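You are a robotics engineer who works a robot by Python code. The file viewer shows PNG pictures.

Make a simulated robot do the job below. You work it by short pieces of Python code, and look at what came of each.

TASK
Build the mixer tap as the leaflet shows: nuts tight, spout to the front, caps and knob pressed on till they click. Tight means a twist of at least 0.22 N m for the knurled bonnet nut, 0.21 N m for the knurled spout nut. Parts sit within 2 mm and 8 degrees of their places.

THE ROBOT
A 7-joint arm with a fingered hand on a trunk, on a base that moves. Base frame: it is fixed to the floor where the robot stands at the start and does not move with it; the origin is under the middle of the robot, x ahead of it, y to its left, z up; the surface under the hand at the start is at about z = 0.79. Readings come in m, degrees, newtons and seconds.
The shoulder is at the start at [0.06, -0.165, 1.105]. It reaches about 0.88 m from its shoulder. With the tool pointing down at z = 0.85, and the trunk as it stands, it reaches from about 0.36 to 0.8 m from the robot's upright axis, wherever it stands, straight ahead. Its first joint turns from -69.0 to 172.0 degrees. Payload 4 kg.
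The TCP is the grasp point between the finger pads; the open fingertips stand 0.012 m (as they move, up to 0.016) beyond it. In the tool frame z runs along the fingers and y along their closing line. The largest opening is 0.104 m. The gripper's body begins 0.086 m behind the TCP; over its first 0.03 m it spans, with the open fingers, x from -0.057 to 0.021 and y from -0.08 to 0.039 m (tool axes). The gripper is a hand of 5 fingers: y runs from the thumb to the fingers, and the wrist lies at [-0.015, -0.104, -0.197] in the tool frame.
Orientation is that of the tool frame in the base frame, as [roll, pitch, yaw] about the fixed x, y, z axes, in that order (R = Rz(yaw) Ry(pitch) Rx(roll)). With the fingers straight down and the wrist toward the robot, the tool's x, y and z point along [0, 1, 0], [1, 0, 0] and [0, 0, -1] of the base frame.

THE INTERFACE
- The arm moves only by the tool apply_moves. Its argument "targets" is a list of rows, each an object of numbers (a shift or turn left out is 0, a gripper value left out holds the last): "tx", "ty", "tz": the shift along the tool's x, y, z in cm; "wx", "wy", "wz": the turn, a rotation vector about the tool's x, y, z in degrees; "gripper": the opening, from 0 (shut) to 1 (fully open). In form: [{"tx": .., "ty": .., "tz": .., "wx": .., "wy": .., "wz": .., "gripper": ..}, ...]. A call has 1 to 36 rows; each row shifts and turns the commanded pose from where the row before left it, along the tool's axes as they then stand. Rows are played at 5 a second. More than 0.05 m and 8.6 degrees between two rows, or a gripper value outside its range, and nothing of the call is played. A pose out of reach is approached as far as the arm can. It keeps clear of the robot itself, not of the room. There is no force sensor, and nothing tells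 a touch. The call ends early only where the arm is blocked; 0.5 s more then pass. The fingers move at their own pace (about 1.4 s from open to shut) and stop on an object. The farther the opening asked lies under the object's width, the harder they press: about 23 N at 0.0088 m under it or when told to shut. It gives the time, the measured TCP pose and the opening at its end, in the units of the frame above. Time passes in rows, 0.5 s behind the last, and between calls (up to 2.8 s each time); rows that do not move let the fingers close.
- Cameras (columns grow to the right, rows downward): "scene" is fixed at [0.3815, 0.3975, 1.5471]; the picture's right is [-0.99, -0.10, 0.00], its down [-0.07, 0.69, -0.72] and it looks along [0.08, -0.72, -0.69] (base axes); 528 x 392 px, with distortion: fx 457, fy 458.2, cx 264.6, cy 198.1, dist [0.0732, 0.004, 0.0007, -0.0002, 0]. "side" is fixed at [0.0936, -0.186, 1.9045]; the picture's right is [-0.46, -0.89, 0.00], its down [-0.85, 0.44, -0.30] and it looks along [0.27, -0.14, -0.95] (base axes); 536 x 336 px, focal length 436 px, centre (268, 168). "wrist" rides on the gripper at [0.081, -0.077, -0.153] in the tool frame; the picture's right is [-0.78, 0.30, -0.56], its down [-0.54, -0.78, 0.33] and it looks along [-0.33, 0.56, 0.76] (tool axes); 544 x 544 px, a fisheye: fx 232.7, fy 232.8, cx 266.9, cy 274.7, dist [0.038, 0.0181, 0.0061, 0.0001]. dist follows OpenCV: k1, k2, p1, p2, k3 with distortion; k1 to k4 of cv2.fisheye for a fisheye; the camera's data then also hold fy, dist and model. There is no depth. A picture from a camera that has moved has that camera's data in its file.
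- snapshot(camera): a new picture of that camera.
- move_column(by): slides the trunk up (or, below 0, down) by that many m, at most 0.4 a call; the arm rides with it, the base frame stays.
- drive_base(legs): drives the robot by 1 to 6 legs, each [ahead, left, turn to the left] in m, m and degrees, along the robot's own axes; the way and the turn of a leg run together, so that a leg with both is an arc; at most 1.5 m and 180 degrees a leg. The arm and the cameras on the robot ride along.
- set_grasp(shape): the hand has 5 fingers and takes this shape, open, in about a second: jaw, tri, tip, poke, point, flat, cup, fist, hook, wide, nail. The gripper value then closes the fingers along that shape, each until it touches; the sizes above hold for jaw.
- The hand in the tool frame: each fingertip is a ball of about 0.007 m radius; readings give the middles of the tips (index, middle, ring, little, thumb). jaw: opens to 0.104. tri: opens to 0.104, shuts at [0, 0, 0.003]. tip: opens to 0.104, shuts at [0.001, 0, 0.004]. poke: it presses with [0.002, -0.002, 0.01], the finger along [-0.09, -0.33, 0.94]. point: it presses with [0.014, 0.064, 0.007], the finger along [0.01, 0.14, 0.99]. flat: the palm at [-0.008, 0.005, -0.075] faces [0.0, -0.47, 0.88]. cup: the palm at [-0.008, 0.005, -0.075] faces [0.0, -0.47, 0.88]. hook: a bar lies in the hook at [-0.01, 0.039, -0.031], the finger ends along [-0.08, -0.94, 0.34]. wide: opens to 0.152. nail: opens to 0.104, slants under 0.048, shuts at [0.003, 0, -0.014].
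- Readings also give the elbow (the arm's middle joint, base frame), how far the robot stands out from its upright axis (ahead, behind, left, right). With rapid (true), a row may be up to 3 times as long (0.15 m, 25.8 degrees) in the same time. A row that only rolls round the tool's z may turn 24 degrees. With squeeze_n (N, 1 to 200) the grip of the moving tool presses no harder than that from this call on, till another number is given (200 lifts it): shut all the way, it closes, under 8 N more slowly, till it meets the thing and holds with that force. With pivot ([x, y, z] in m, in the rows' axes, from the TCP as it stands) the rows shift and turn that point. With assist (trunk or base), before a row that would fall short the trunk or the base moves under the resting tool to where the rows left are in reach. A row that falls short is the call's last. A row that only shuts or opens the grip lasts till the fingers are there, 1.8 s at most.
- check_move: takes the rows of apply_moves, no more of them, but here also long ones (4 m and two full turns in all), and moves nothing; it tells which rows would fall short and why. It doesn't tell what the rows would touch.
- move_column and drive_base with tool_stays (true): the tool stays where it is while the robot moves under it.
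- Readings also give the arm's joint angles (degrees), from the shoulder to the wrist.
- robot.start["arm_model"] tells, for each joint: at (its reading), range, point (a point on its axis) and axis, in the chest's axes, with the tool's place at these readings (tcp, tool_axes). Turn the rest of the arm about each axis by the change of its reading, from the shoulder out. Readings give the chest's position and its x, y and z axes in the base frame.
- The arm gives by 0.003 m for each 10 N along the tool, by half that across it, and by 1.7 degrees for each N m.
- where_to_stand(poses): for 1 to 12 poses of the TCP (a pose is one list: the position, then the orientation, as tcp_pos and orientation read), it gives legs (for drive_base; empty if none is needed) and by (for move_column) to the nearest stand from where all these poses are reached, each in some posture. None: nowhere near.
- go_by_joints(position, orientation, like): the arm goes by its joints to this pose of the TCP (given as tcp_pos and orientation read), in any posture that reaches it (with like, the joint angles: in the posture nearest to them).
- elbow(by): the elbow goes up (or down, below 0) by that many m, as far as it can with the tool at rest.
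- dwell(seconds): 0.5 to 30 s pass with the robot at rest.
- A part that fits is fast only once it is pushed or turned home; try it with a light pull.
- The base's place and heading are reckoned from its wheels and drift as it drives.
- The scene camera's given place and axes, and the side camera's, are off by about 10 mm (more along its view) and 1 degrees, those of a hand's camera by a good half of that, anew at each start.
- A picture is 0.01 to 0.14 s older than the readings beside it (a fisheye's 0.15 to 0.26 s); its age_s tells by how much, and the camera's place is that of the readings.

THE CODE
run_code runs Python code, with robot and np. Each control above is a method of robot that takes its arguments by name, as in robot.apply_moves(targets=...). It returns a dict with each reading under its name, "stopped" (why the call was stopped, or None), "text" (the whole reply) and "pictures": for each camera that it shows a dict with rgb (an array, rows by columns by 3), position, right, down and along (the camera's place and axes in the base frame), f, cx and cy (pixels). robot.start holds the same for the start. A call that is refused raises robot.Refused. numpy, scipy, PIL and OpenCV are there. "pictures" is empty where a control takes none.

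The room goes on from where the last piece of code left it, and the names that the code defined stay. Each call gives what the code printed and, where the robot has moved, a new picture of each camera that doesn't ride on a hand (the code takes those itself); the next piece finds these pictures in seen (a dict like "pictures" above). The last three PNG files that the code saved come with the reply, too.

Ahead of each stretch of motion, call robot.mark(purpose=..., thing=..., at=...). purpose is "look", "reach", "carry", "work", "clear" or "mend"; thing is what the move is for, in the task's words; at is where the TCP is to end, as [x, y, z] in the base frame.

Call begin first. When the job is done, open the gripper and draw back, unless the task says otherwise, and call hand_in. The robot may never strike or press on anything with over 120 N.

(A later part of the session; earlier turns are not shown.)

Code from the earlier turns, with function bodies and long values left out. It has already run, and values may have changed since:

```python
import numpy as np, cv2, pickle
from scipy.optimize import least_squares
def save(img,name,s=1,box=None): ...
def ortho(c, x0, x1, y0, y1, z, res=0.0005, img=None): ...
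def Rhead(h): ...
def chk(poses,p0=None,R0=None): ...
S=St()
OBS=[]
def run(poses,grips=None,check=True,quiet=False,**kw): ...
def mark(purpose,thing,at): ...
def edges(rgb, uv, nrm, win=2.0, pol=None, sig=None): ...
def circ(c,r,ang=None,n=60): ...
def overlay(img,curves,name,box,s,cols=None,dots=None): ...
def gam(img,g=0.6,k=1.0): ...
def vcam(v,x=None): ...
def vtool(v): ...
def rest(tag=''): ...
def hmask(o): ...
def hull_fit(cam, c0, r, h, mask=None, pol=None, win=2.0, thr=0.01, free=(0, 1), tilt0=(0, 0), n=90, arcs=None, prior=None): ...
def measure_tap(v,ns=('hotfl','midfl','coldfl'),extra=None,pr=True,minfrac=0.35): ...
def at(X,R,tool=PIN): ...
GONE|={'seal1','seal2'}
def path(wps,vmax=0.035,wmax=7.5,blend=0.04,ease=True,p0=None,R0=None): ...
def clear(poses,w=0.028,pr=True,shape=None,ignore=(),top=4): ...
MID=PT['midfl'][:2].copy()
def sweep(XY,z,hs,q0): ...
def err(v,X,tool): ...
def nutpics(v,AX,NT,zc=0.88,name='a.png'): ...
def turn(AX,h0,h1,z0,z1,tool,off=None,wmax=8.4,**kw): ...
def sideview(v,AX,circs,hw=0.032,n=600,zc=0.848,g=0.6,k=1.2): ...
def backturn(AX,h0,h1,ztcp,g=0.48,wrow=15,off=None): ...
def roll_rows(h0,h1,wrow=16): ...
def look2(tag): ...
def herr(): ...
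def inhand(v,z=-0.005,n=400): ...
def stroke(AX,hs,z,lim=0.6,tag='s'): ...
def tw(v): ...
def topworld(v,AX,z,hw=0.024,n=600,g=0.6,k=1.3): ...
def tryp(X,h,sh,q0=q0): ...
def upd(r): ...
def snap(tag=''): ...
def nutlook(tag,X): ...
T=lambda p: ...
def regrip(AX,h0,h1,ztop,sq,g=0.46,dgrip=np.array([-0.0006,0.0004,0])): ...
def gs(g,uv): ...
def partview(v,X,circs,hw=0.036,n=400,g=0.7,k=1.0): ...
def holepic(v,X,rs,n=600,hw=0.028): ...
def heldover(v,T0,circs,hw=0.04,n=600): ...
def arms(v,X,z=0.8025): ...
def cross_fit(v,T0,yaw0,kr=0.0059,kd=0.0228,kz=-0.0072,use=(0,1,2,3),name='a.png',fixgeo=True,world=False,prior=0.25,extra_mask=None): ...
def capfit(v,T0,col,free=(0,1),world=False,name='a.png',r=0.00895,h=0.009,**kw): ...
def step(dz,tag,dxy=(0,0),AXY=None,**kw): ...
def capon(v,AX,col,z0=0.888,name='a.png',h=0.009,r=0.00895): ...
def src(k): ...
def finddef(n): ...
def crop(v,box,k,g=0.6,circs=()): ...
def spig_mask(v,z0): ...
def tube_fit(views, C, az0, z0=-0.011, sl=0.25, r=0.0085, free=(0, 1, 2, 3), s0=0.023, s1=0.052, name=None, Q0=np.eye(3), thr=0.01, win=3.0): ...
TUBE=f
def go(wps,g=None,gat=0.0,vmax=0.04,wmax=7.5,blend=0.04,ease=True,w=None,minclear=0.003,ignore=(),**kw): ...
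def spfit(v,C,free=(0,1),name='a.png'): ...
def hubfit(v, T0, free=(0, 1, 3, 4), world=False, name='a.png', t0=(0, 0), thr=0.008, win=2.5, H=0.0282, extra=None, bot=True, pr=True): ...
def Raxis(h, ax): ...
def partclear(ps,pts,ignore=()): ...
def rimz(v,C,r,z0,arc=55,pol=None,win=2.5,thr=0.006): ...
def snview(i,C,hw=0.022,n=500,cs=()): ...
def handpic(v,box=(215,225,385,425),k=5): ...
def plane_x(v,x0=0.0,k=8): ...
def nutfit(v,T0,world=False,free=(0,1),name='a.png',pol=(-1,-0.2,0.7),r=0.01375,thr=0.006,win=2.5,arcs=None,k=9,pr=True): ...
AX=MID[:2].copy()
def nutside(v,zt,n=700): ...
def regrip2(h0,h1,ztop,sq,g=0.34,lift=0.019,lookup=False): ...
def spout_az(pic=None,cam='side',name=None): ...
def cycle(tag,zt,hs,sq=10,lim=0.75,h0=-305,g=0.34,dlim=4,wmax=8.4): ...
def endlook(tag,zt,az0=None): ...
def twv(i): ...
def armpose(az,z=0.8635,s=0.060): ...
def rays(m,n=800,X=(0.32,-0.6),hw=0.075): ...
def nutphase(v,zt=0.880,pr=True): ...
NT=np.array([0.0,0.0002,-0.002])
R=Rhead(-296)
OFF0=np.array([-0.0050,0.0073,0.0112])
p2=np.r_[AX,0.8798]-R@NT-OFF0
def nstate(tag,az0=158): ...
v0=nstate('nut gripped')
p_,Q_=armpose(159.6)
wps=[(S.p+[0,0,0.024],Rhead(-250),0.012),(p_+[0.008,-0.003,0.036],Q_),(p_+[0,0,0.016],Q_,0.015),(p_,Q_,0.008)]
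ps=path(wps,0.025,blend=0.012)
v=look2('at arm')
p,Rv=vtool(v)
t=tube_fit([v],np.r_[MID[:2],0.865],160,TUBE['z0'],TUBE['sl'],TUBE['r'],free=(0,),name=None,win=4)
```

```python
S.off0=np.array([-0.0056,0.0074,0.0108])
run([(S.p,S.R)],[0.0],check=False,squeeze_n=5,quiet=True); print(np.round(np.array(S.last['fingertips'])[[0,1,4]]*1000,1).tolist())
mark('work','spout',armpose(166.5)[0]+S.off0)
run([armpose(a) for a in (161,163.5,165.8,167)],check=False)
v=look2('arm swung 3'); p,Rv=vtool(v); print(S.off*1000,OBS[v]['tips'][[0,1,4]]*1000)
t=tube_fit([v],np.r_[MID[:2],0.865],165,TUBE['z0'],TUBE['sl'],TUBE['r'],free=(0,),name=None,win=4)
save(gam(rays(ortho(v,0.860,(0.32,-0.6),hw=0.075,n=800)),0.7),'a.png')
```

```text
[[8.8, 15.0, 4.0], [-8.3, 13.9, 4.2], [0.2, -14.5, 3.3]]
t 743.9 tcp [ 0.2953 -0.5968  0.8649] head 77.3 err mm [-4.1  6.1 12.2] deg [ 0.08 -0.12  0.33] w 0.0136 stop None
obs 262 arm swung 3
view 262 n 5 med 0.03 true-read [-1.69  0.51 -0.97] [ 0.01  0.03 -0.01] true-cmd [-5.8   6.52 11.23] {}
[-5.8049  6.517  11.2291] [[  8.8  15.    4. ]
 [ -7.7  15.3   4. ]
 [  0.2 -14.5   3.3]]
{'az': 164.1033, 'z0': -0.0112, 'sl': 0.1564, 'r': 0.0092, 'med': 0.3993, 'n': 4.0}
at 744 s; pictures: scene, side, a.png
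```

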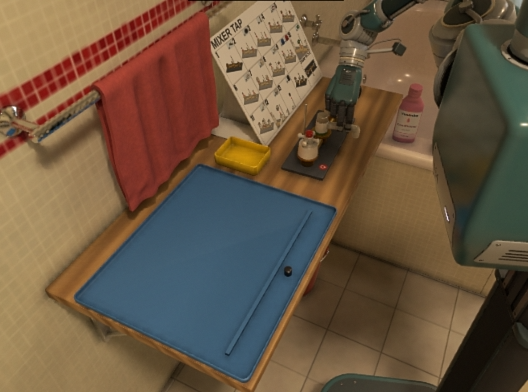

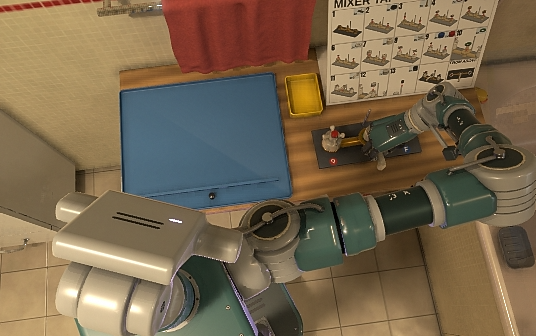

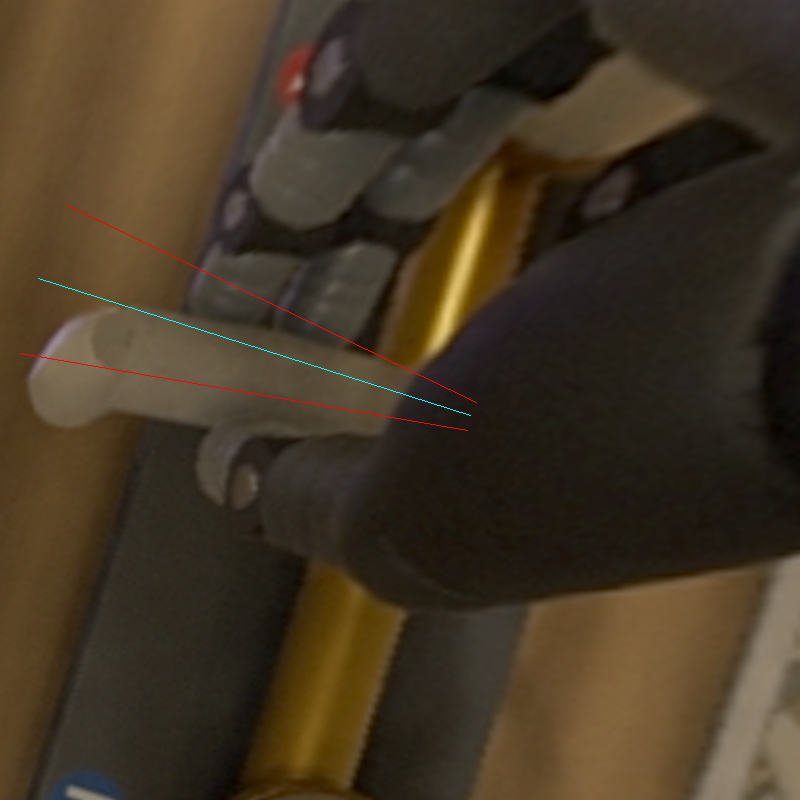

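```python
run([armpose(a) for a in (165.6,164.7)],check=False,quiet=True)
v=look2('arm set'); m=ortho(v,0.860,(0.32,-0.6),hw=0.075,n=800); save(gam(rays(m),0.7),'a.png'); print(S.off*1000,OBS[v]['tips'][[0,1,4]]*1000)
```

```text
obs 263 arm set
view 263 n 5 med 0.06 true-read [-1.59  0.07 -0.83] [-0.01  0.03 -0.01] true-cmd [-6.81  6.34 11.57] {}
[-6.8054  6.3422 11.5685] [[  8.2  14.    4.2]
 [ -8.6  14.1   3.8]
 [ -0.2 -16.1   3. ]]
at 745 s; pictures: scene, side, a.png
```

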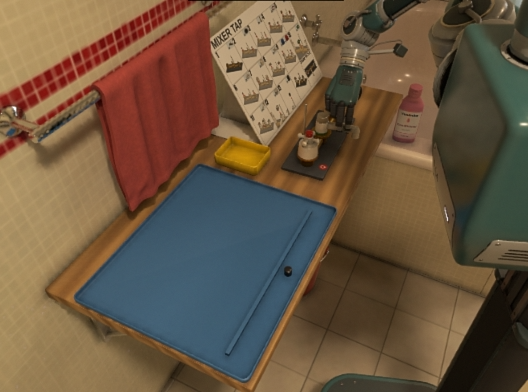

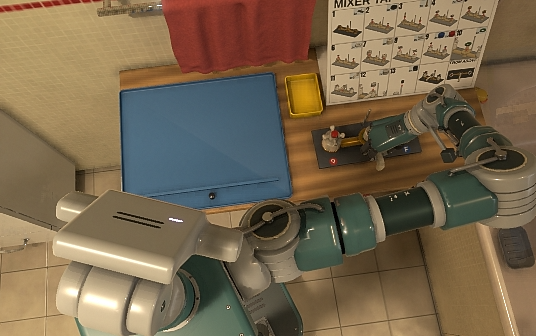

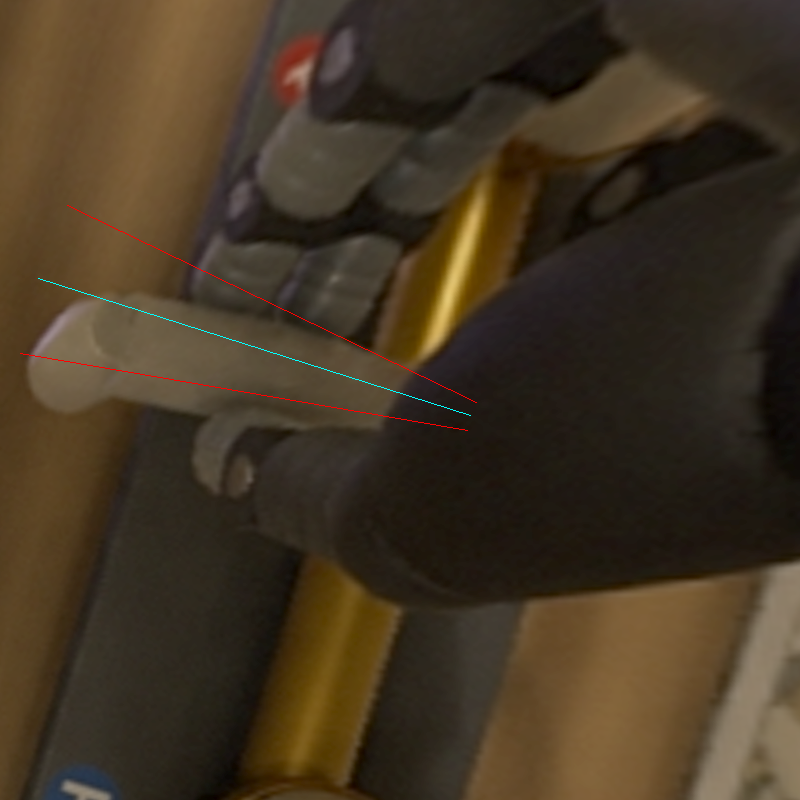

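```python
mark('reach','spout nut',np.r_[MID[:2],0.878])
run([(S.p,S.R)]*3,[0.33,None,None],check=False,squeeze_n=200,quiet=True)
OFF0=np.array([-0.0056,0.0066,0.0102]); S.off=OFF0.copy()
R=Rhead(-224); p2=np.r_[AX,0.8798]-R@NT-OFF0
wps=[(S.p+[0,0,0.034],Rhead(-278),0.014),(p2+[0,0,0.024],Rhead(-232)),(p2,R,0.010)]
ps=path(wps,0.025,blend=0.010); clear([(p+S.off,Q) for p,Q in ps],0.035,top=5,ignore=('spig','spigtip')); print(chk(ps+turn(AX,-224,-325,0.8798,0.8798,NT),S.p,S.R))
go(wps,vmax=0.025,blend=0.010,w=0.035,ignore=('spig','spigtip','snut2'))
v=nstate('nut open 2',166)
```

```text
{'snut2': (0.0027, 'tipT'), 'hub': (0.0051, 'tipT'), 'rod': (0.0075, 'IP'), 'midfl': (0.0361, 'tipT'), 'hotcr': (0.0388, 'l2')}
every row is in reach
close: {'hub': (0.0051, 'tipT'), 'rod': (0.0075, 'IP')}
t 750.5 tcp [ 0.3539 -0.6085  0.8776] head 136.2 err mm [-4.1  7.2 10. ] deg [0.14 0.   0.23] w 0.0314 stop None
obs 264 nut open 2
view 264 n 6 med 0.08 true-read [-0.79  0.44 -0.7 ] [-0.01  0.    0.06] true-cmd [-4.59  7.61  9.4 ] {}
twist 0.13 [0.13 0.01 0.19] give [-4.6  7.6  9.4] nut in tool [ 1.4  0.2 -2.8] [[9.0, 25.4, 4.8], [-9.3, 23.6, 3.9], [-0.6, -25.1, 3.4]] 0.0314
264 nut open 2 head 136 phase 4.8 amp 0.17 n 171
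{'az': 166.3418, 'z0': -0.0112, 'sl': 0.1564, 'r': 0.0092, 'med': 0.3768, 'n': 21.0}
side 172.0
at 751 s; pictures: scene, side
```

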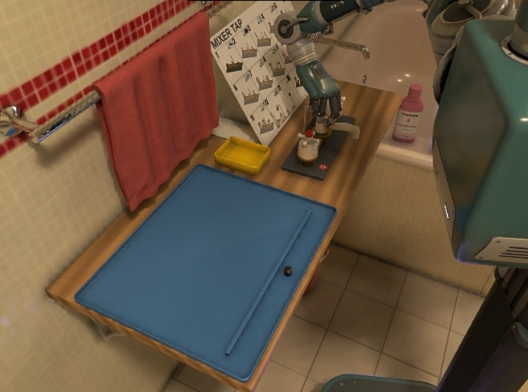

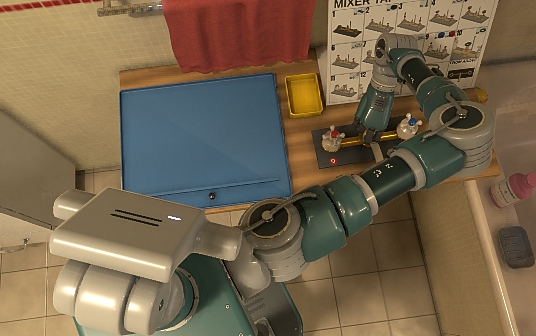

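```python
mark('work','spout nut',np.r_[MID[:2],0.878])
OFF0=np.array([-0.0052,0.0072,0.0097])
p2=np.r_[AX,0.8798]-R@NT-OFF0
run([(p2,R)]*2,[0.09,None],check=False,squeeze_n=200,quiet=True)
run(turn(AX,-224,-286,0.8798,0.8796,NT,wmax=8),quiet=True); h=-286
v=nstate('nut fwd 62',164)
```

```text
obs 265 nut fwd 62
view 265 n 11 med 0.09 true-read [-0.8   0.88  0.09] [ 0.1   0.05 -0.11] true-cmd [-5.59  7.1   9.19] {'C': [-0.2, -0.2]}
twist 0.53 [0.1  0.05 0.42] give [-5.6  7.1  9.2] nut in tool [-0.3  0.4 -2.7] [[9.2, 15.4, 3.2], [-10.2, 17.6, 3.4], [-0.1, -16.5, 2.3]] 0.0178
265 nut fwd 62 head 74 phase 9.6 amp 0.30 n 110
{'az': 164.2728, 'z0': -0.0112, 'sl': 0.1564, 'r': 0.0092, 'med': 0.2511, 'n': 28.0}
side 164.6
at 755 s; pictures: scene, side
```

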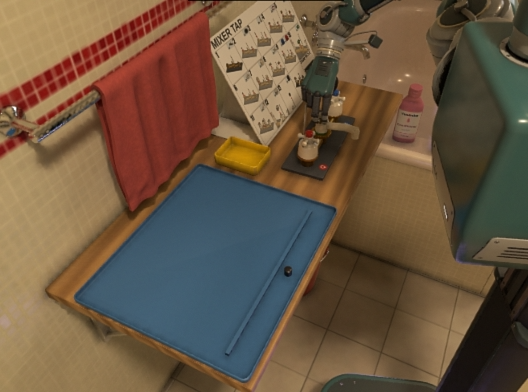

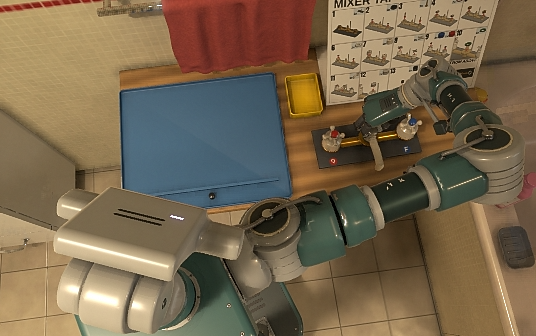

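```python
for h1 in (-299,-312):
    run(turn(AX,h,h1,0.8796,0.8796,NT,wmax=5),quiet=True); h=h1
    v=nstate('tighten %d'%h1,164); print()
    if abs(OBS[v]['tips'][4][0])>0.0045 or OBS[v]['tips'][0][1]<0.0115: break
save(np.hstack([topworld(i,AX,0.880,hw=0.03,n=500) for i in (265,v-1,v)]),'a.png')
```

```text
obs 266 tighten -299
view 266 n 14 med 0.06 true-read [-1.53  0.52 -0.7 ] [ 0.02  0.09 -0.03] true-cmd [-6.18  6.82  9.2 ] {'C': [-0.1, -0.1]}
twist 0.43 [0.16 0.13 0.4 ] give [-6.2  6.8  9.2] nut in tool [-0.7  1.  -2.7] [[8.2, 15.1, 2.3], [-7.8, 16.1, 2.8], [-1.2, -17.0, 3.0]] 0.0177
266 tighten -299 head 61 phase 4.5 amp 0.22 n 101
{'az': 164.4697, 'z0': -0.0112, 'sl': 0.1564, 'r': 0.0092, 'med': 0.3719, 'n': 28.0}
side 164.4

obs 267 tighten -312
view 267 n 14 med 0.06 true-read [-1.08  0.65 -0.65] [0.09 0.03 0.08] true-cmd [-5.6   7.13  9.15] {'C': [-0.2, -0.1]}
twist 0.83 [0.37 0.18 0.91] give [-5.6  7.1  9.2] nut in tool [-0.2  0.5 -2.7] [[10.5, 14.6, 3.0], [-7.8, 16.1, 2.8], [-1.2, -17.0, 3.0]] 0.0176
267 tighten -312 head 48 phase 22.3 amp 0.19 n 109
{'az': 163.777, 'z0': -0.0112, 'sl': 0.1564, 'r': 0.0092, 'med': 0.3517, 'n': 28.0}
side 163.9
at 758 s; pictures: scene, side, a.png
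```

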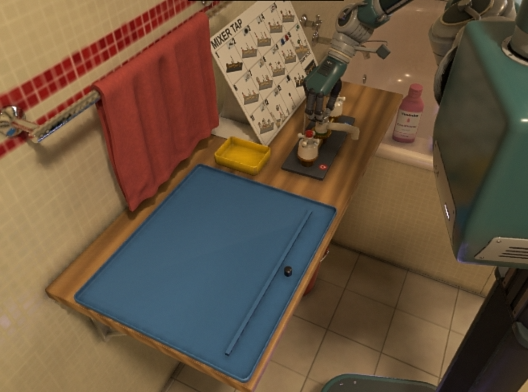

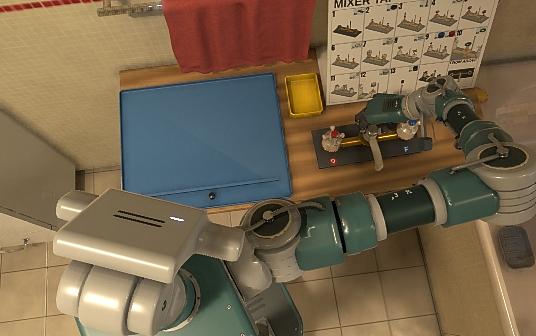

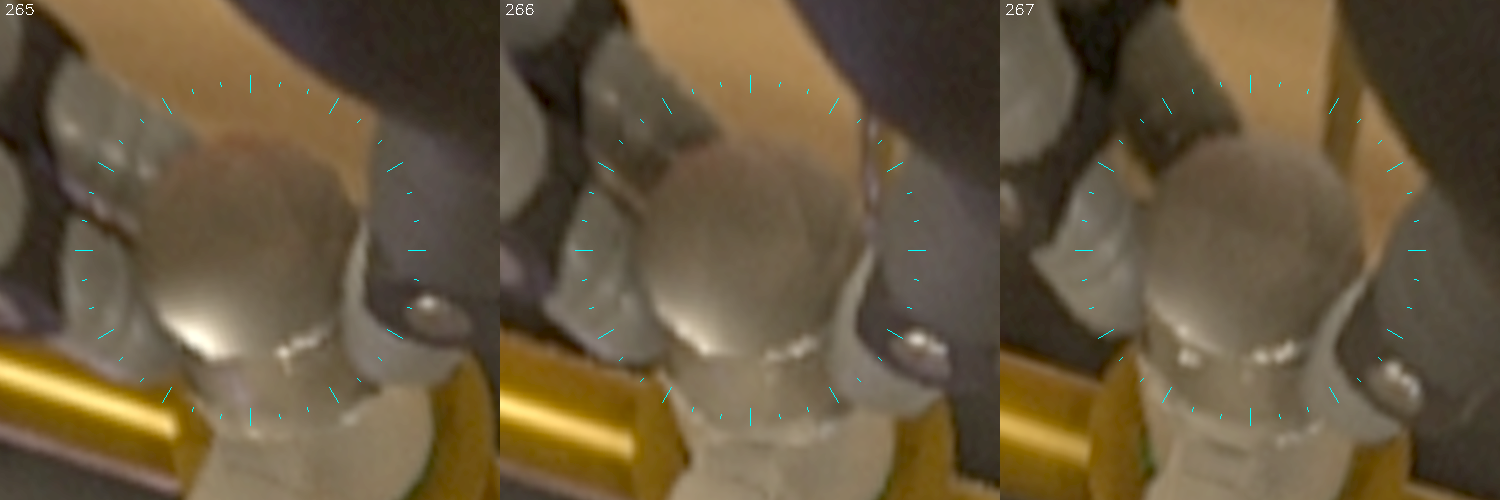

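```python
h1=-325
run(turn(AX,h,h1,0.8796,0.8796,NT,wmax=5),quiet=True); h=h1
v=nstate('tighten %d'%h1,164); print(S.last['joint angles'])
save(np.hstack([topworld(i,AX,0.880,hw=0.03,n=500) for i in (v-2,v-1,v)]),'a.png')
```

```text
obs 268 tighten -325
view 268 n 10 med 0.04 true-read [-0.22  0.3   0.2 ] [0.18 0.02 0.04] true-cmd [-6.31  8.15  9.4 ] {'C': [-0.1, -0.0]}
twist 0.83 [0.29 0.21 0.87] give [-6.3  8.1  9.4] nut in tool [-1.4  0.5 -2.5] [[11.2, 13.4, 2.9], [-7.8, 16.1, 2.8], [1.3, -16.8, 3.0]] 0.0175
268 tighten -325 head 35 phase 18.0 amp 0.09 n 114
{'az': 162.9708, 'z0': -0.0112, 'sl': 0.1564, 'r': 0.0092, 'med': 0.2609, 'n': 28.0}
side 163.0
[59.9, 112.1, -106.2, 91.9, -22.7, 41.3, 76.6]
at 760 s; pictures: scene, side, a.png
```

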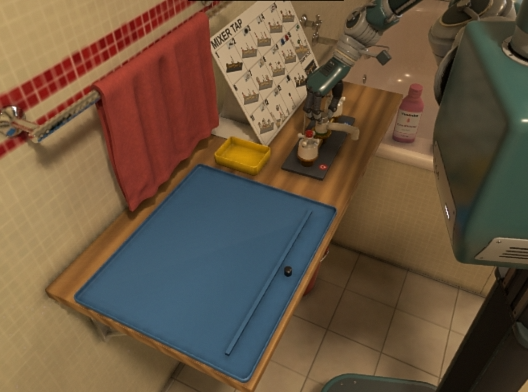

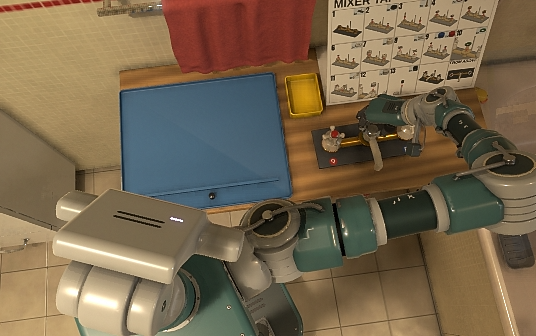

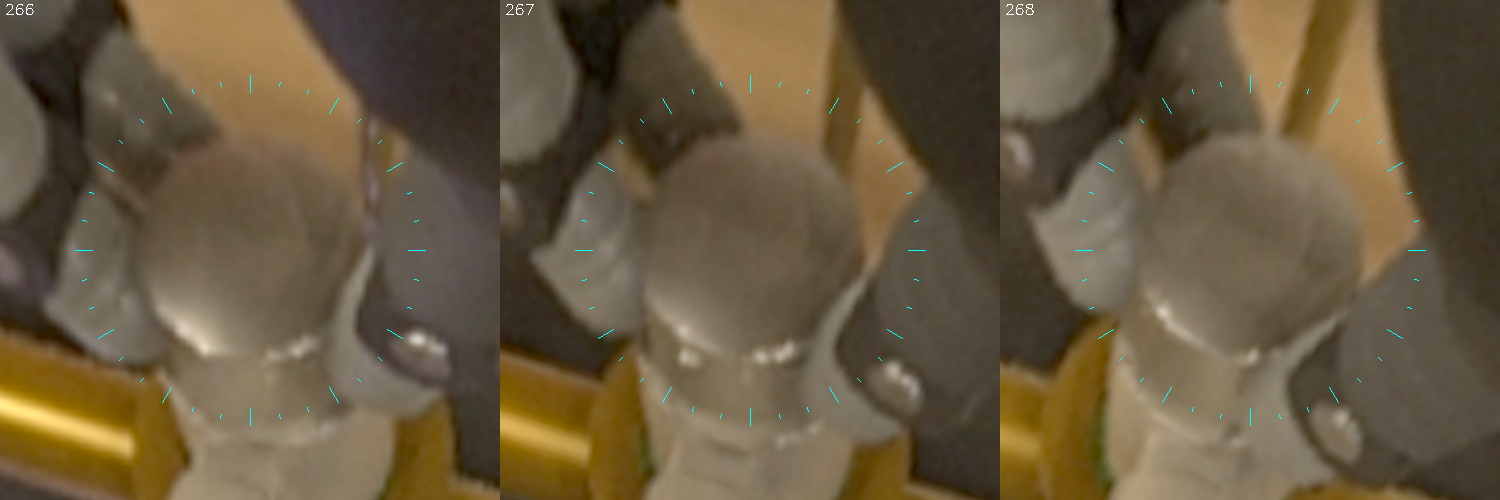

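```python
mark('clear','spout nut',np.r_[MID[:2],0.915])
run([(S.p,S.R)]*3,[0.34,None,None],check=False,squeeze_n=200,quiet=True)
go([(S.p+[0,0,0.016],Rhead(-321),0.010),(S.p+[0,0,0.038],Rhead(-300))],vmax=0.02,blend=0.008,w=0.035,ignore=('spig','spigtip','snut2'))
v=nstate('nut done',163)
f=nutfit(v,np.r_[AX,0.8798],world=True,free=(2,5),pol=None,name=None); _=measure_tap(v)
save(gam(rays(ortho(v,0.860,(0.32,-0.6),hw=0.075,n=800)),0.7),'a.png')
KN=np.array([0.4073,-0.1748,0.809])
save(np.hstack([partview(i,KN-[0,0,0.007],[(0.0077,0.809),(0.0077,0.7945)],hw=0.03,n=450,g=0.45,k=1.3) for i in (3,5,135,137)]),'b.png')
RD=np.array([0.3957,-0.6238,0.900])
save(np.hstack([partview(i,RD-[0,0,0.006],[(0.003,0.900),(0.003,0.885)],hw=0.014,n=450,g=0.6,k=1.1) for i in (196,220,225,247)]),'c.png')
```

```text
close: {'hub': (0.0081, 'tipT')}
t 763.2 tcp [ 0.3523 -0.6091  0.9162] head 60.2 err mm [-5.   7.1 10.3] deg [ 0.12 -0.19  0.23] w 0.0375 stop None
obs 269 nut done
view 269 n 23 med 0.07 true-read [-1.24  1.11  0.2 ] [0.08 0.05 0.03] true-cmd [-6.13  8.45 10.5 ] {'C': [-0.1, -0.1]}
twist 0.13 [ 0.26 -0.05  0.16] give [-6.1  8.5 10.5] nut in tool [-1.6 -0.6 36.6] [[8.4, 24.3, 4.2], [-8.2, 25.2, 3.8], [1.3, -25.6, 3.0]] 0.0375
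269 nut done head 60 phase 17.4 amp 0.13 n 144
{'az': 163.7375, 'z0': -0.0112, 'sl': 0.1564, 'r': 0.0092, 'med': 0.2968, 'n': 28.0}
side 164.1
nut top [ 0.3522 -0.609   0.881 ] tool [-1.57 -0.6  35.4 ] tilt [0. 0.] r 13.50 med 0.28 n 58
hotfl [ 0.01 -0.27] 0.46
midfl [-0.41 -0.05] 0.51
coldfl [-0.57 -0.05] 0.50
at 764 s; pictures: scene, side, a.png, b.png, c.png
```

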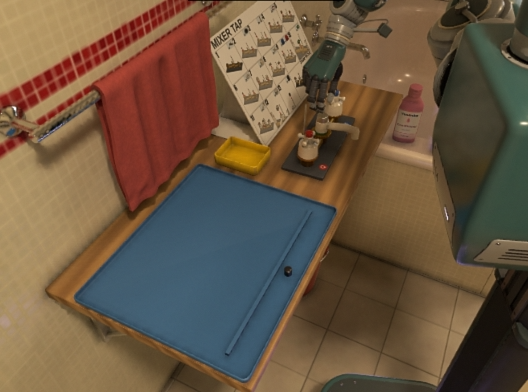

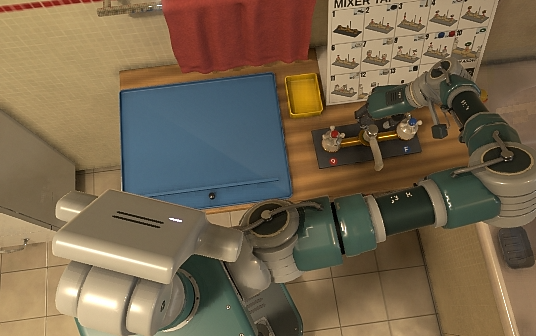

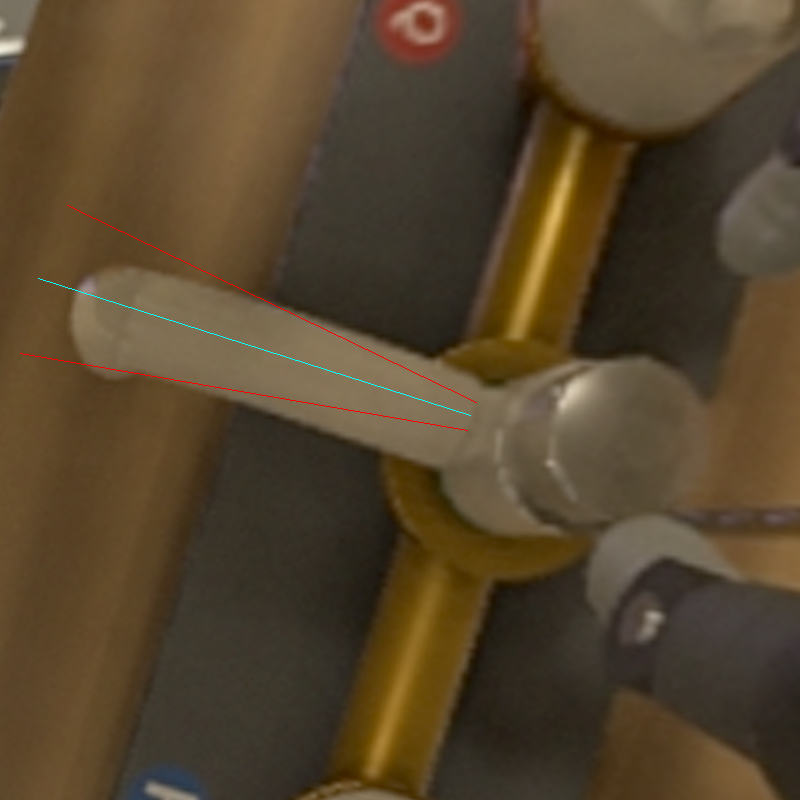

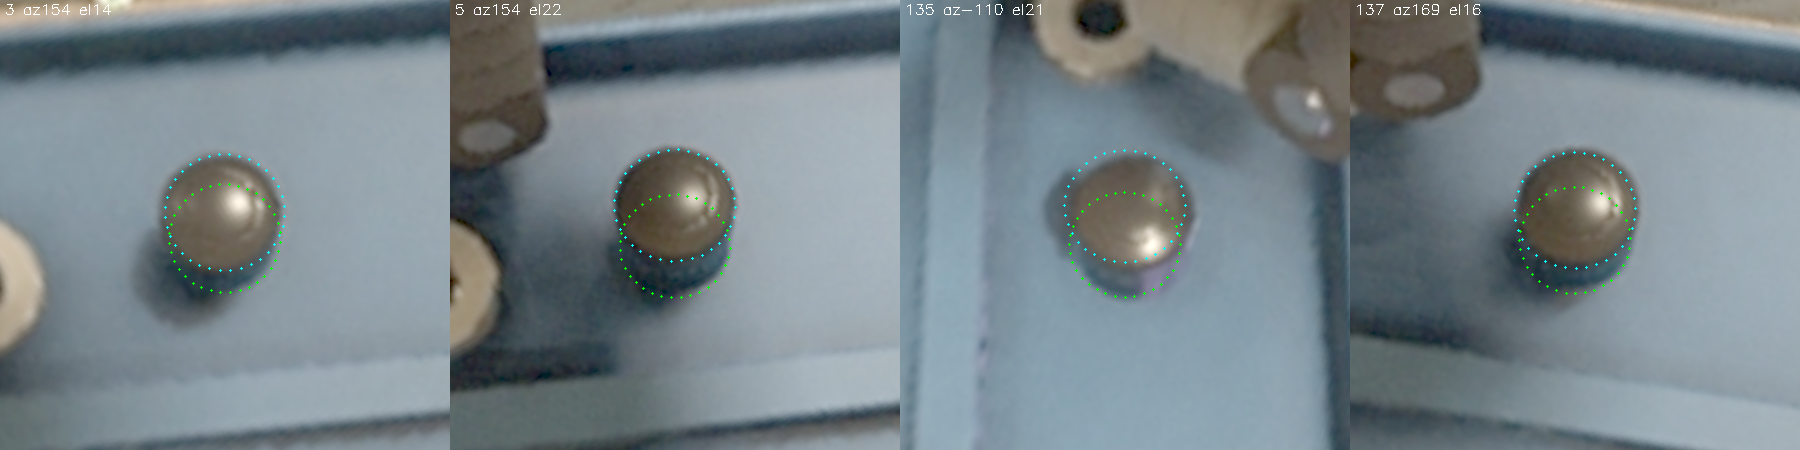

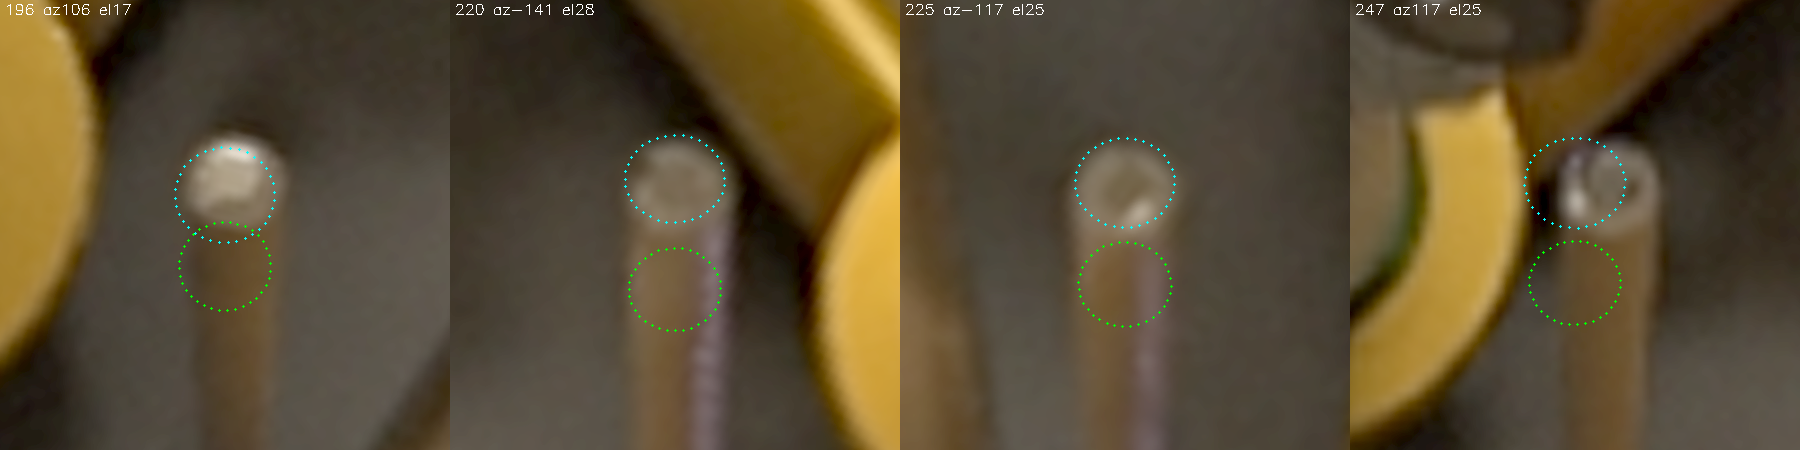

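```python
def rod_lat(v,X,z0=0.884,z1=0.897):
    c=vcam(v); m=hmask(OBS[v]); d=np.r_[X[:2],0.89]-c.p; n=np.array([d[1],-d[0],0]); n/=np.linalg.norm(n); out=[]
    for sg in (-1,1):
        zs=np.linspace(z0,z1,8); P=np.array([np.r_[X[:2],z]+sg*0.003*n for z in zs]); uv=c.proj(P); uv2=c.proj(P+sg*n*1e-3); tg=np.gradient(uv,axis=0); nr=np.c_[tg[:,1],-tg[:,0]]; nr/=np.linalg.norm(nr,axis=1)[:,None]
        J=((uv2-uv)*nr).sum(1); nr*=np.sign(J)[:,None]; J=np.abs(J)
        if np.hypot(*(uv.mean(0)-272))>245: return None
        dd,mm=edges(c.rgb,uv,nr,2.0,None); ok=(mm>0.01)&~m[uv[:,1].round().astype(int),uv[:,0].round().astype(int)]
        if ok.sum()<5: return None
        out.append(np.median((dd/J)[ok]))
    return n[:2],(out[1]-out[0])/2,3+(out[0]+out[1])/2
A=[];b=[]
for i in list(range(174,226))+[230,231,232,233,234,236,238,240,241,243,245,246]:
    try: r=rod_lat(i,RD)
    except Exception as e: r=None
    if r and 2.6<r[2]<3.6: A.append(r[0]); b.append(r[1]); print(i,'az %.0f lat %.2f r %.2f'%(np.degrees(np.arctan2(r[0][0],-r[0][1])),r[1],r[2]),end=' | ')
A=np.array(A);b=np.array(b); s=least_squares(lambda x:A@x-b,[0,0],loss='cauchy',f_scale=0.2); print('\n',s.x,np.median(np.abs(s.fun)))
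RD2=RD+np.r_[s.x,0]*1e-3; print(RD2)
save(np.hstack([partview(i,RD2-[0,0,0.003],[(0.002,0.900),(0.003,0.8985)],hw=0.008,n=400,g=0.6,k=1.1) for i in (196,220,225,241)]),'c.png')
```

```text
174 az -116 lat -0.08 r 3.08 | 175 az -115 lat -0.05 r 3.11 | 176 az -116 lat -0.15 r 2.99 | 177 az -116 lat -0.03 r 3.10 | 178 az -116 lat -0.04 r 3.05 | 179 az -116 lat -0.00 r 3.26 | 180 az -116 lat -0.01 r 3.10 | 181 az -116 lat -0.10 r 3.04 | 182 az -116 lat 0.02 r 3.23 | 183 az -116 lat 0.02 r 3.20 | 184 az -116 lat -0.13 r 3.03 | 185 az -116 lat 0.00 r 3.22 | 186 az -116 lat -0.10 r 3.00 | 187 az -116 lat -0.15 r 3.04 | 188 az -116 lat -0.05 r 3.14 | 189 az -116 lat 0.06 r 3.19 | 190 az -116 lat 0.07 r 3.22 | 191 az -116 lat 0.01 r 3.08 | 194 az -113 lat 0.58 r 3.01 | 196 az 106 lat 0.63 r 2.96 | 197 az 107 lat 0.56 r 3.19 | 198 az 106 lat 0.67 r 2.98 | 199 az 106 lat 0.69 r 2.91 | 200 az 107 lat 0.66 r 3.02 | 201 az 107 lat 0.66 r 2.92 | 202 az 112 lat 0.61 r 3.00 | 203 az 108 lat 0.57 r 2.98 | 204 az 107 lat 0.62 r 2.95 | 205 az -14 lat -0.72 r 2.70 | 206 az -13 lat -0.82 r 2.89 | 207 az -14 lat -0.84 r 2.77 | 209 az -128 lat 1.22 r 3.01 | 210 az -129 lat -0.10 r 3.45 | 212 az -89 lat -0.05 r 2.95 | 213 az -93 lat -0.21 r 2.93 | 214 az -94 lat -0.18 r 3.10 | 220 az -141 lat 0.23 r 2.98 | 221 az -140 lat 0.31 r 3.08 | 222 az -142 lat 0.13 r 3.05 | 223 az -142 lat 0.14 r 2.88 | 224 az -145 lat 0.20 r 3.05 | 225 az -117 lat -0.24 r 2.78 | 230 az -75 lat -0.54 r 2.76 | 231 az -74 lat -0.42 r 2.76 | 232 az -75 lat -0.39 r 2.79 | 233 az -74 lat -0.42 r 2.85 | 234 az 119 lat 0.38 r 3.05 | 236 az -80 lat -0.05 r 2.66 | 238 az -80 lat -0.02 r 2.66 | 240 az -79 lat -0.30 r 2.94 | 241 az 141 lat 0.43 r 3.05 | 243 az -80 lat -0.04 r 2.65 | 245 az -127 lat 0.10 r 3.02 | 246 az -147 lat 0.38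 r 3.12 | 
 [0.3463 0.6189] 0.10141122489011442
[ 0.396  -0.6232  0.9   ]
at 764 s; pictures: c.png
```

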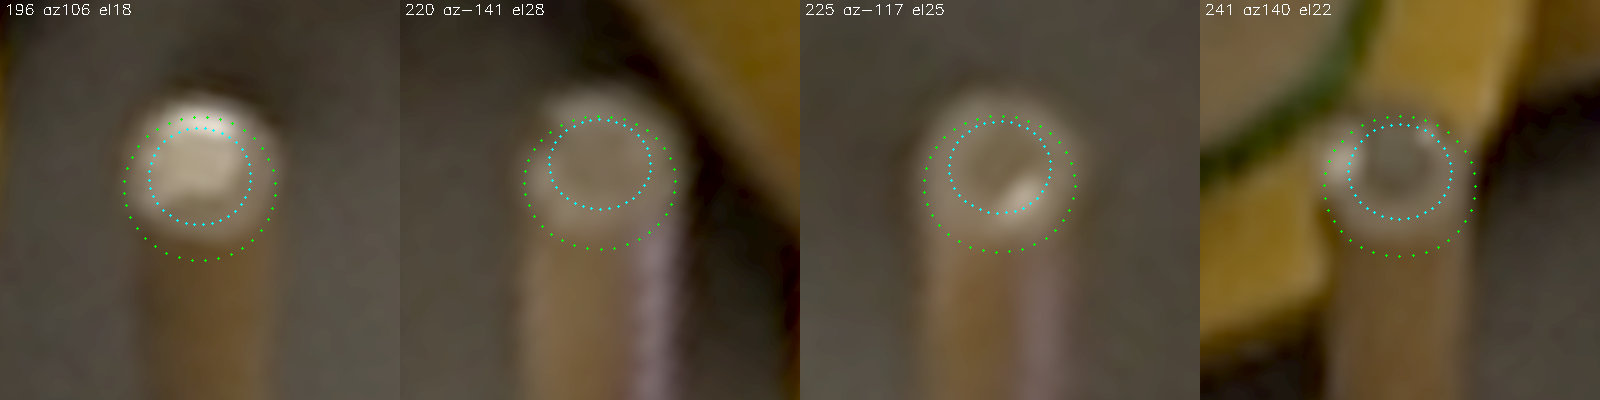

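```python
RD=np.array([0.3960,-0.6232,0.901]); KN=np.array([0.4070,-0.1750,0.809])
KTOP=np.array([-0.0002,0.0003,-0.0028])     # top of the knob in the tool
R=Rhead(-111); S.off=np.array([-0.0062,0.007,0.0095]); S.offR=np.eye(3)
tgt=at(KN,R,KTOP); mark('reach','black knob',tgt+S.off)
wps=[(np.array([0.385,-0.53,0.925]),Rhead(-255)),(np.array([0.425,-0.36,0.905]),Rhead(-185)),(tgt+[0.003,-0.018,0.05],Rhead(-120)),(tgt+[0,0,0.018],R,0.016)]
ps=path(wps,0.04,wmax=8.3); clear([(p+S.off,Q) for p,Q in ps],0.03,top=5); print(chk(ps,S.p,S.R),len(ps))
for hh in (-70,-90,-111):
    Q=Rhead(hh); print(hh,clear([(RD+[0,0,z],Q) for z in (0.003,0.02)],0.027,pr=False,ignore=('rod',),top=3))
```

```text
{'knob': (0.0107, 'tipT'), 'hotcap': (0.0254, 'tip1'), 'snut2': (0.0259, 'tipT'), 'hotsp': (0.0287, 'tip1'), 'spigtip': (0.0313, 'tipT')}
every row is in reach 26
-70 {'snut2': (0.0232, 'tipT'), 'spigtip': (0.0332, 'tipT'), 'hub': (0.0337, 'tipT')}
-90 {'snut2': (0.0288, 'tipT'), 'hub': (0.0377, 'tipT'), 'spigtip': (0.0391, 'tipT')}
-111 {'snut2': (0.0267, 'tip1'), 'hub': (0.0362, 'tip1'), 'spigtip': (0.0369, 'tip1')}
at 764 s; pictures: scene, side
```

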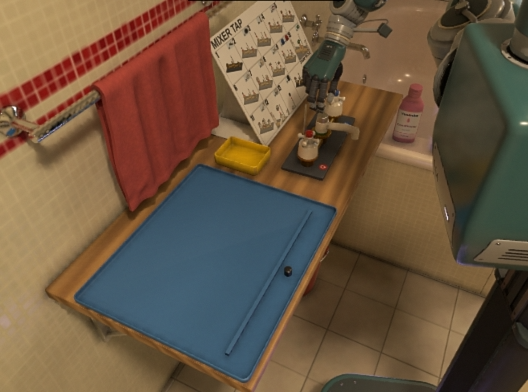

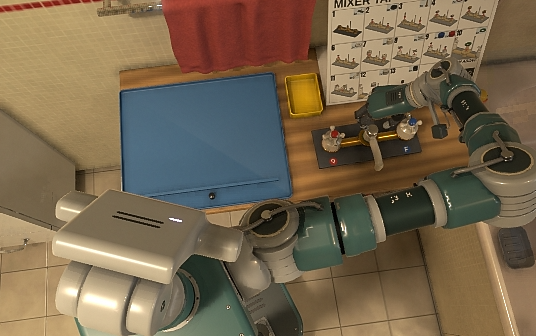

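```python
go(wps,vmax=0.04,wmax=8.3,g=0.25,w=0.035)
o=rest('above knob'); v=len(OBS)-1; print((np.array(S.last['tcp_pos'])-S.p)*1000,OBS[v]['tips'][[0,1,4]]*1000)
def knobfit(v,T0,world=False,free=(0,1),name='a.png',pol=None,r=0.0079,h=0.0145,thr=0.008,extra=None,win=2.5):
    # T0: middle of the knob
    p,Rv=vtool(v); c=vcam(v); X0=np.asarray(T0,float) if world else p+Rv@np.asarray(T0); m=hmask(OBS[v])
    if extra is not None: m=m|extra
    f=hull_fit(c,X0,r,h,mask=m,pol=pol,free=free,thr=thr,win=win); f['t']=Rv.T@(f['c']-p)
    print('knob mid',f['c'].round(4),'tool',(f['t']*1000).round(2),'tilt',f['tilt'].round(1),'r %.2f rms %.2f n %d'%(f['r']*1000,f['rms'],f['n']))
    u=c.proj(f['c'][None])[0]
    if name: overlay(gam(c.rgb,0.5),[f['curve'],c.proj(circ(f['c']+[0,0,h/2],r,n=36))],name,tuple(np.round(np.r_[u-40,u+40]).astype(int)),10,dots=f.get('E'))
    return f
f=knobfit(v,KN-[0,0,0.00725],world=True,pol=(0.3,0.6,1))
```

```text
t 769.1 tcp [ 0.4049 -0.1737  0.8264] head -110.8 err mm [-8.6  8.1 11.7] deg [-0.09  0.04  0.23] w 0.0245 stop None
obs 270 above knob
[-8.2945  7.7865 12.1   ] [[  8.7  19.4   5.2]
 [ -7.9  20.    4.6]
 [  0.1 -20.    2.8]]
knob mid [ 0.4068 -0.1739  0.8018] tool [ 1.46 -0.63 25.05] tilt [0. 0.] r 7.90 rms 0.36 n 78
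at 770 s; pictures: scene, side, a.png
```

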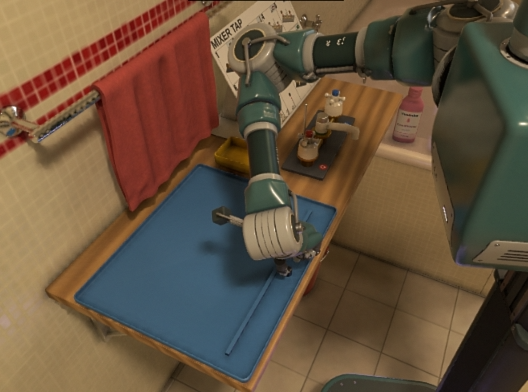

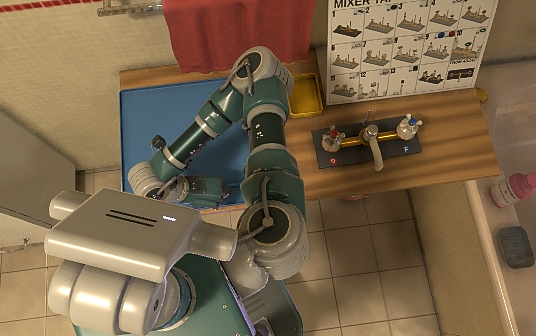

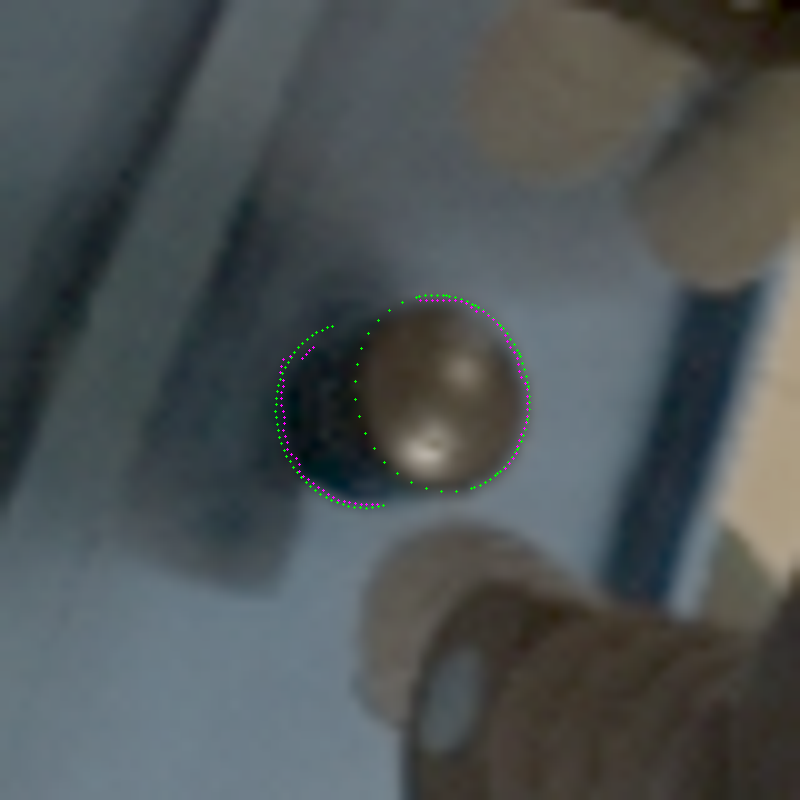

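```python
p,Rv=vtool(v); d=Rv@np.array([0.0014,-0.0008,0.0203])
go([(S.p+d*[1,1,0.5],R,0.01),(S.p+d,R,0.007)],ignore=('knob',),blend=0.003)
o=rest('knob low'); v=len(OBS)-1; print((np.array(S.last['tcp_pos'])-S.p)*1000,S.last['tcp_pos'],OBS[v]['tips'][[0,1,4]]*1000)
f=knobfit(v,np.array([0.4068,-0.174,0.8015]),world=True,pol=(0.3,0.6,1),r=0.0076,h=0.014)
```

```text
t 770.9 tcp [ 0.409  -0.174   0.8072] head -110.9 err mm [-6.1  7.5 12.8] deg [-0.    0.    0.13] w 0.0245 stop None
obs 271 knob low
[-6.1879  7.6461 13.    ] [0.4088995059269841, -0.17389670452202144, 0.8074] [[  8.7  19.4   5.2]
 [ -7.9  20.    4.6]
 [  0.1 -20.    2.8]]
knob mid [ 0.4064 -0.1741  0.8015] tool [-2.26  1.08  5.9 ] tilt [0. 0.] r 7.60 rms 0.11 n 66
at 771 s; pictures: scene, side, a.png
```

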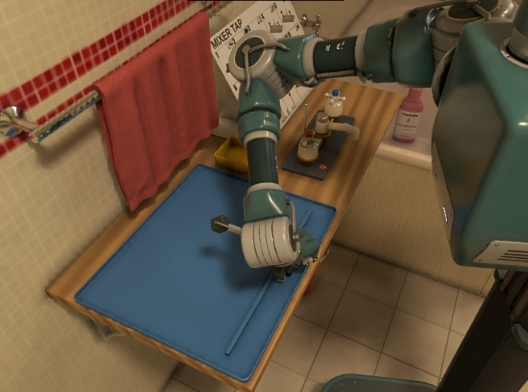

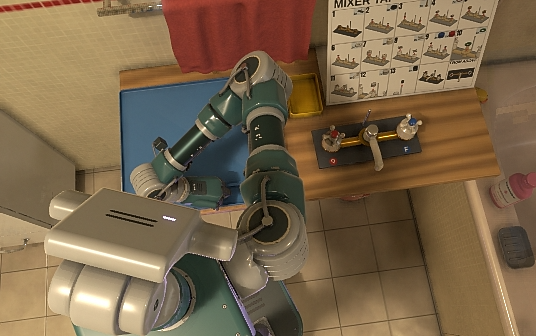

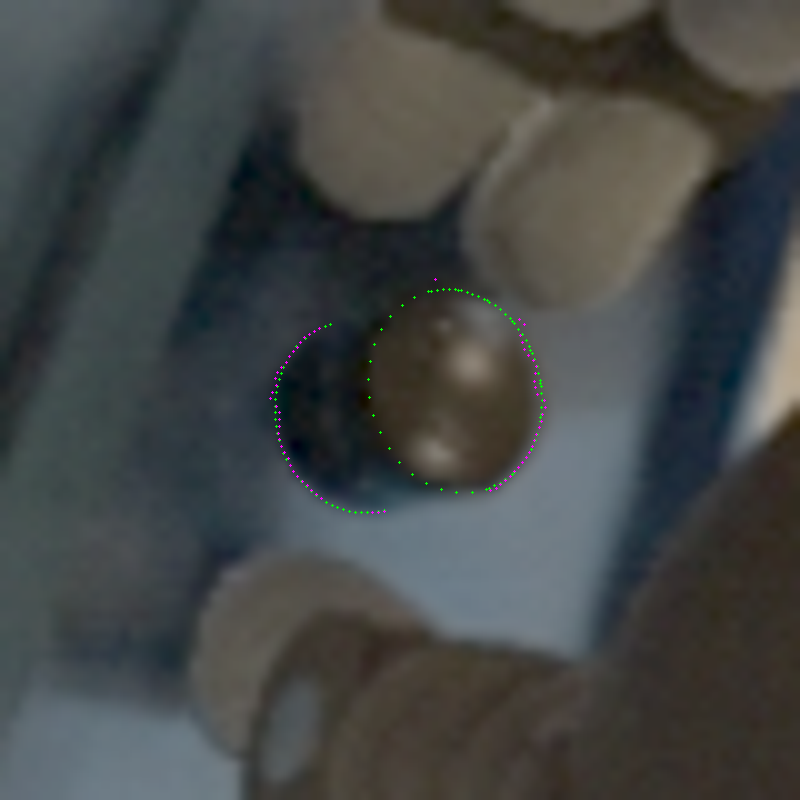

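```python
p1=S.p+R@np.array([-0.0015,0.0007,0.0010])
run([(p1,R)],[0.21],check=False,quiet=True)
o=rest('knob low 2'); v=len(OBS)-1; print((np.array(S.last['tcp_pos'])-S.p)*1000,S.last['tcp_pos'],OBS[v]['tips'][[0,1,4]]*1000)
f=knobfit(v,np.array([0.4066,-0.174,0.8015]),world=True,pol=(0.3,0.6,1),r=0.0076,h=0.014)
if abs(f['t'][0])<0.0013 and abs(f['t'][1])<0.002:
    run([(S.p,R)]*2,[0.0,None],check=False,squeeze_n=7); GONE.add('knob')
    o=rest('knob gripped'); v=len(OBS)-1; print(OBS[v]['tips'][[0,1,4]]*1000,S.last['width'])
    f0=knobfit(v,[0,0,f['t'][2]],pol=None,r=0.0076,h=0.014,name='b.png')
```

```text
obs 272 knob low 2
[-6.6353  7.1573 12.9   ] [0.4068008726880664, -0.17450146772238154, 0.8063] [[  9.   17.6   3.9]
 [ -7.9  17.9   4.3]
 [  0.2 -18.6   3.2]]
knob mid [ 0.4064 -0.1745  0.8015] tool [-0.33  0.17  4.8 ] tilt [0. 0.] r 7.60 rms 0.19 n 60
t 774.6 tcp [ 0.4078 -0.1751  0.8062] head -110.9 err mm [-5.6  6.6 12.8] deg [-0.    0.    0.13] w 0.01 stop None
obs 273 knob gripped
[[  8.   10.1   4.3]
 [ -9.5  10.7   4.5]
 [ -0.3 -13.    2.3]] 0.0101
knob mid [ 0.4077 -0.1739  0.8014] tool [-0.5  -0.73  4.8 ] tilt [0. 0.] r 7.60 rms 0.22 n 47
at 775 s; pictures: scene, side, a.png, b.png
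```

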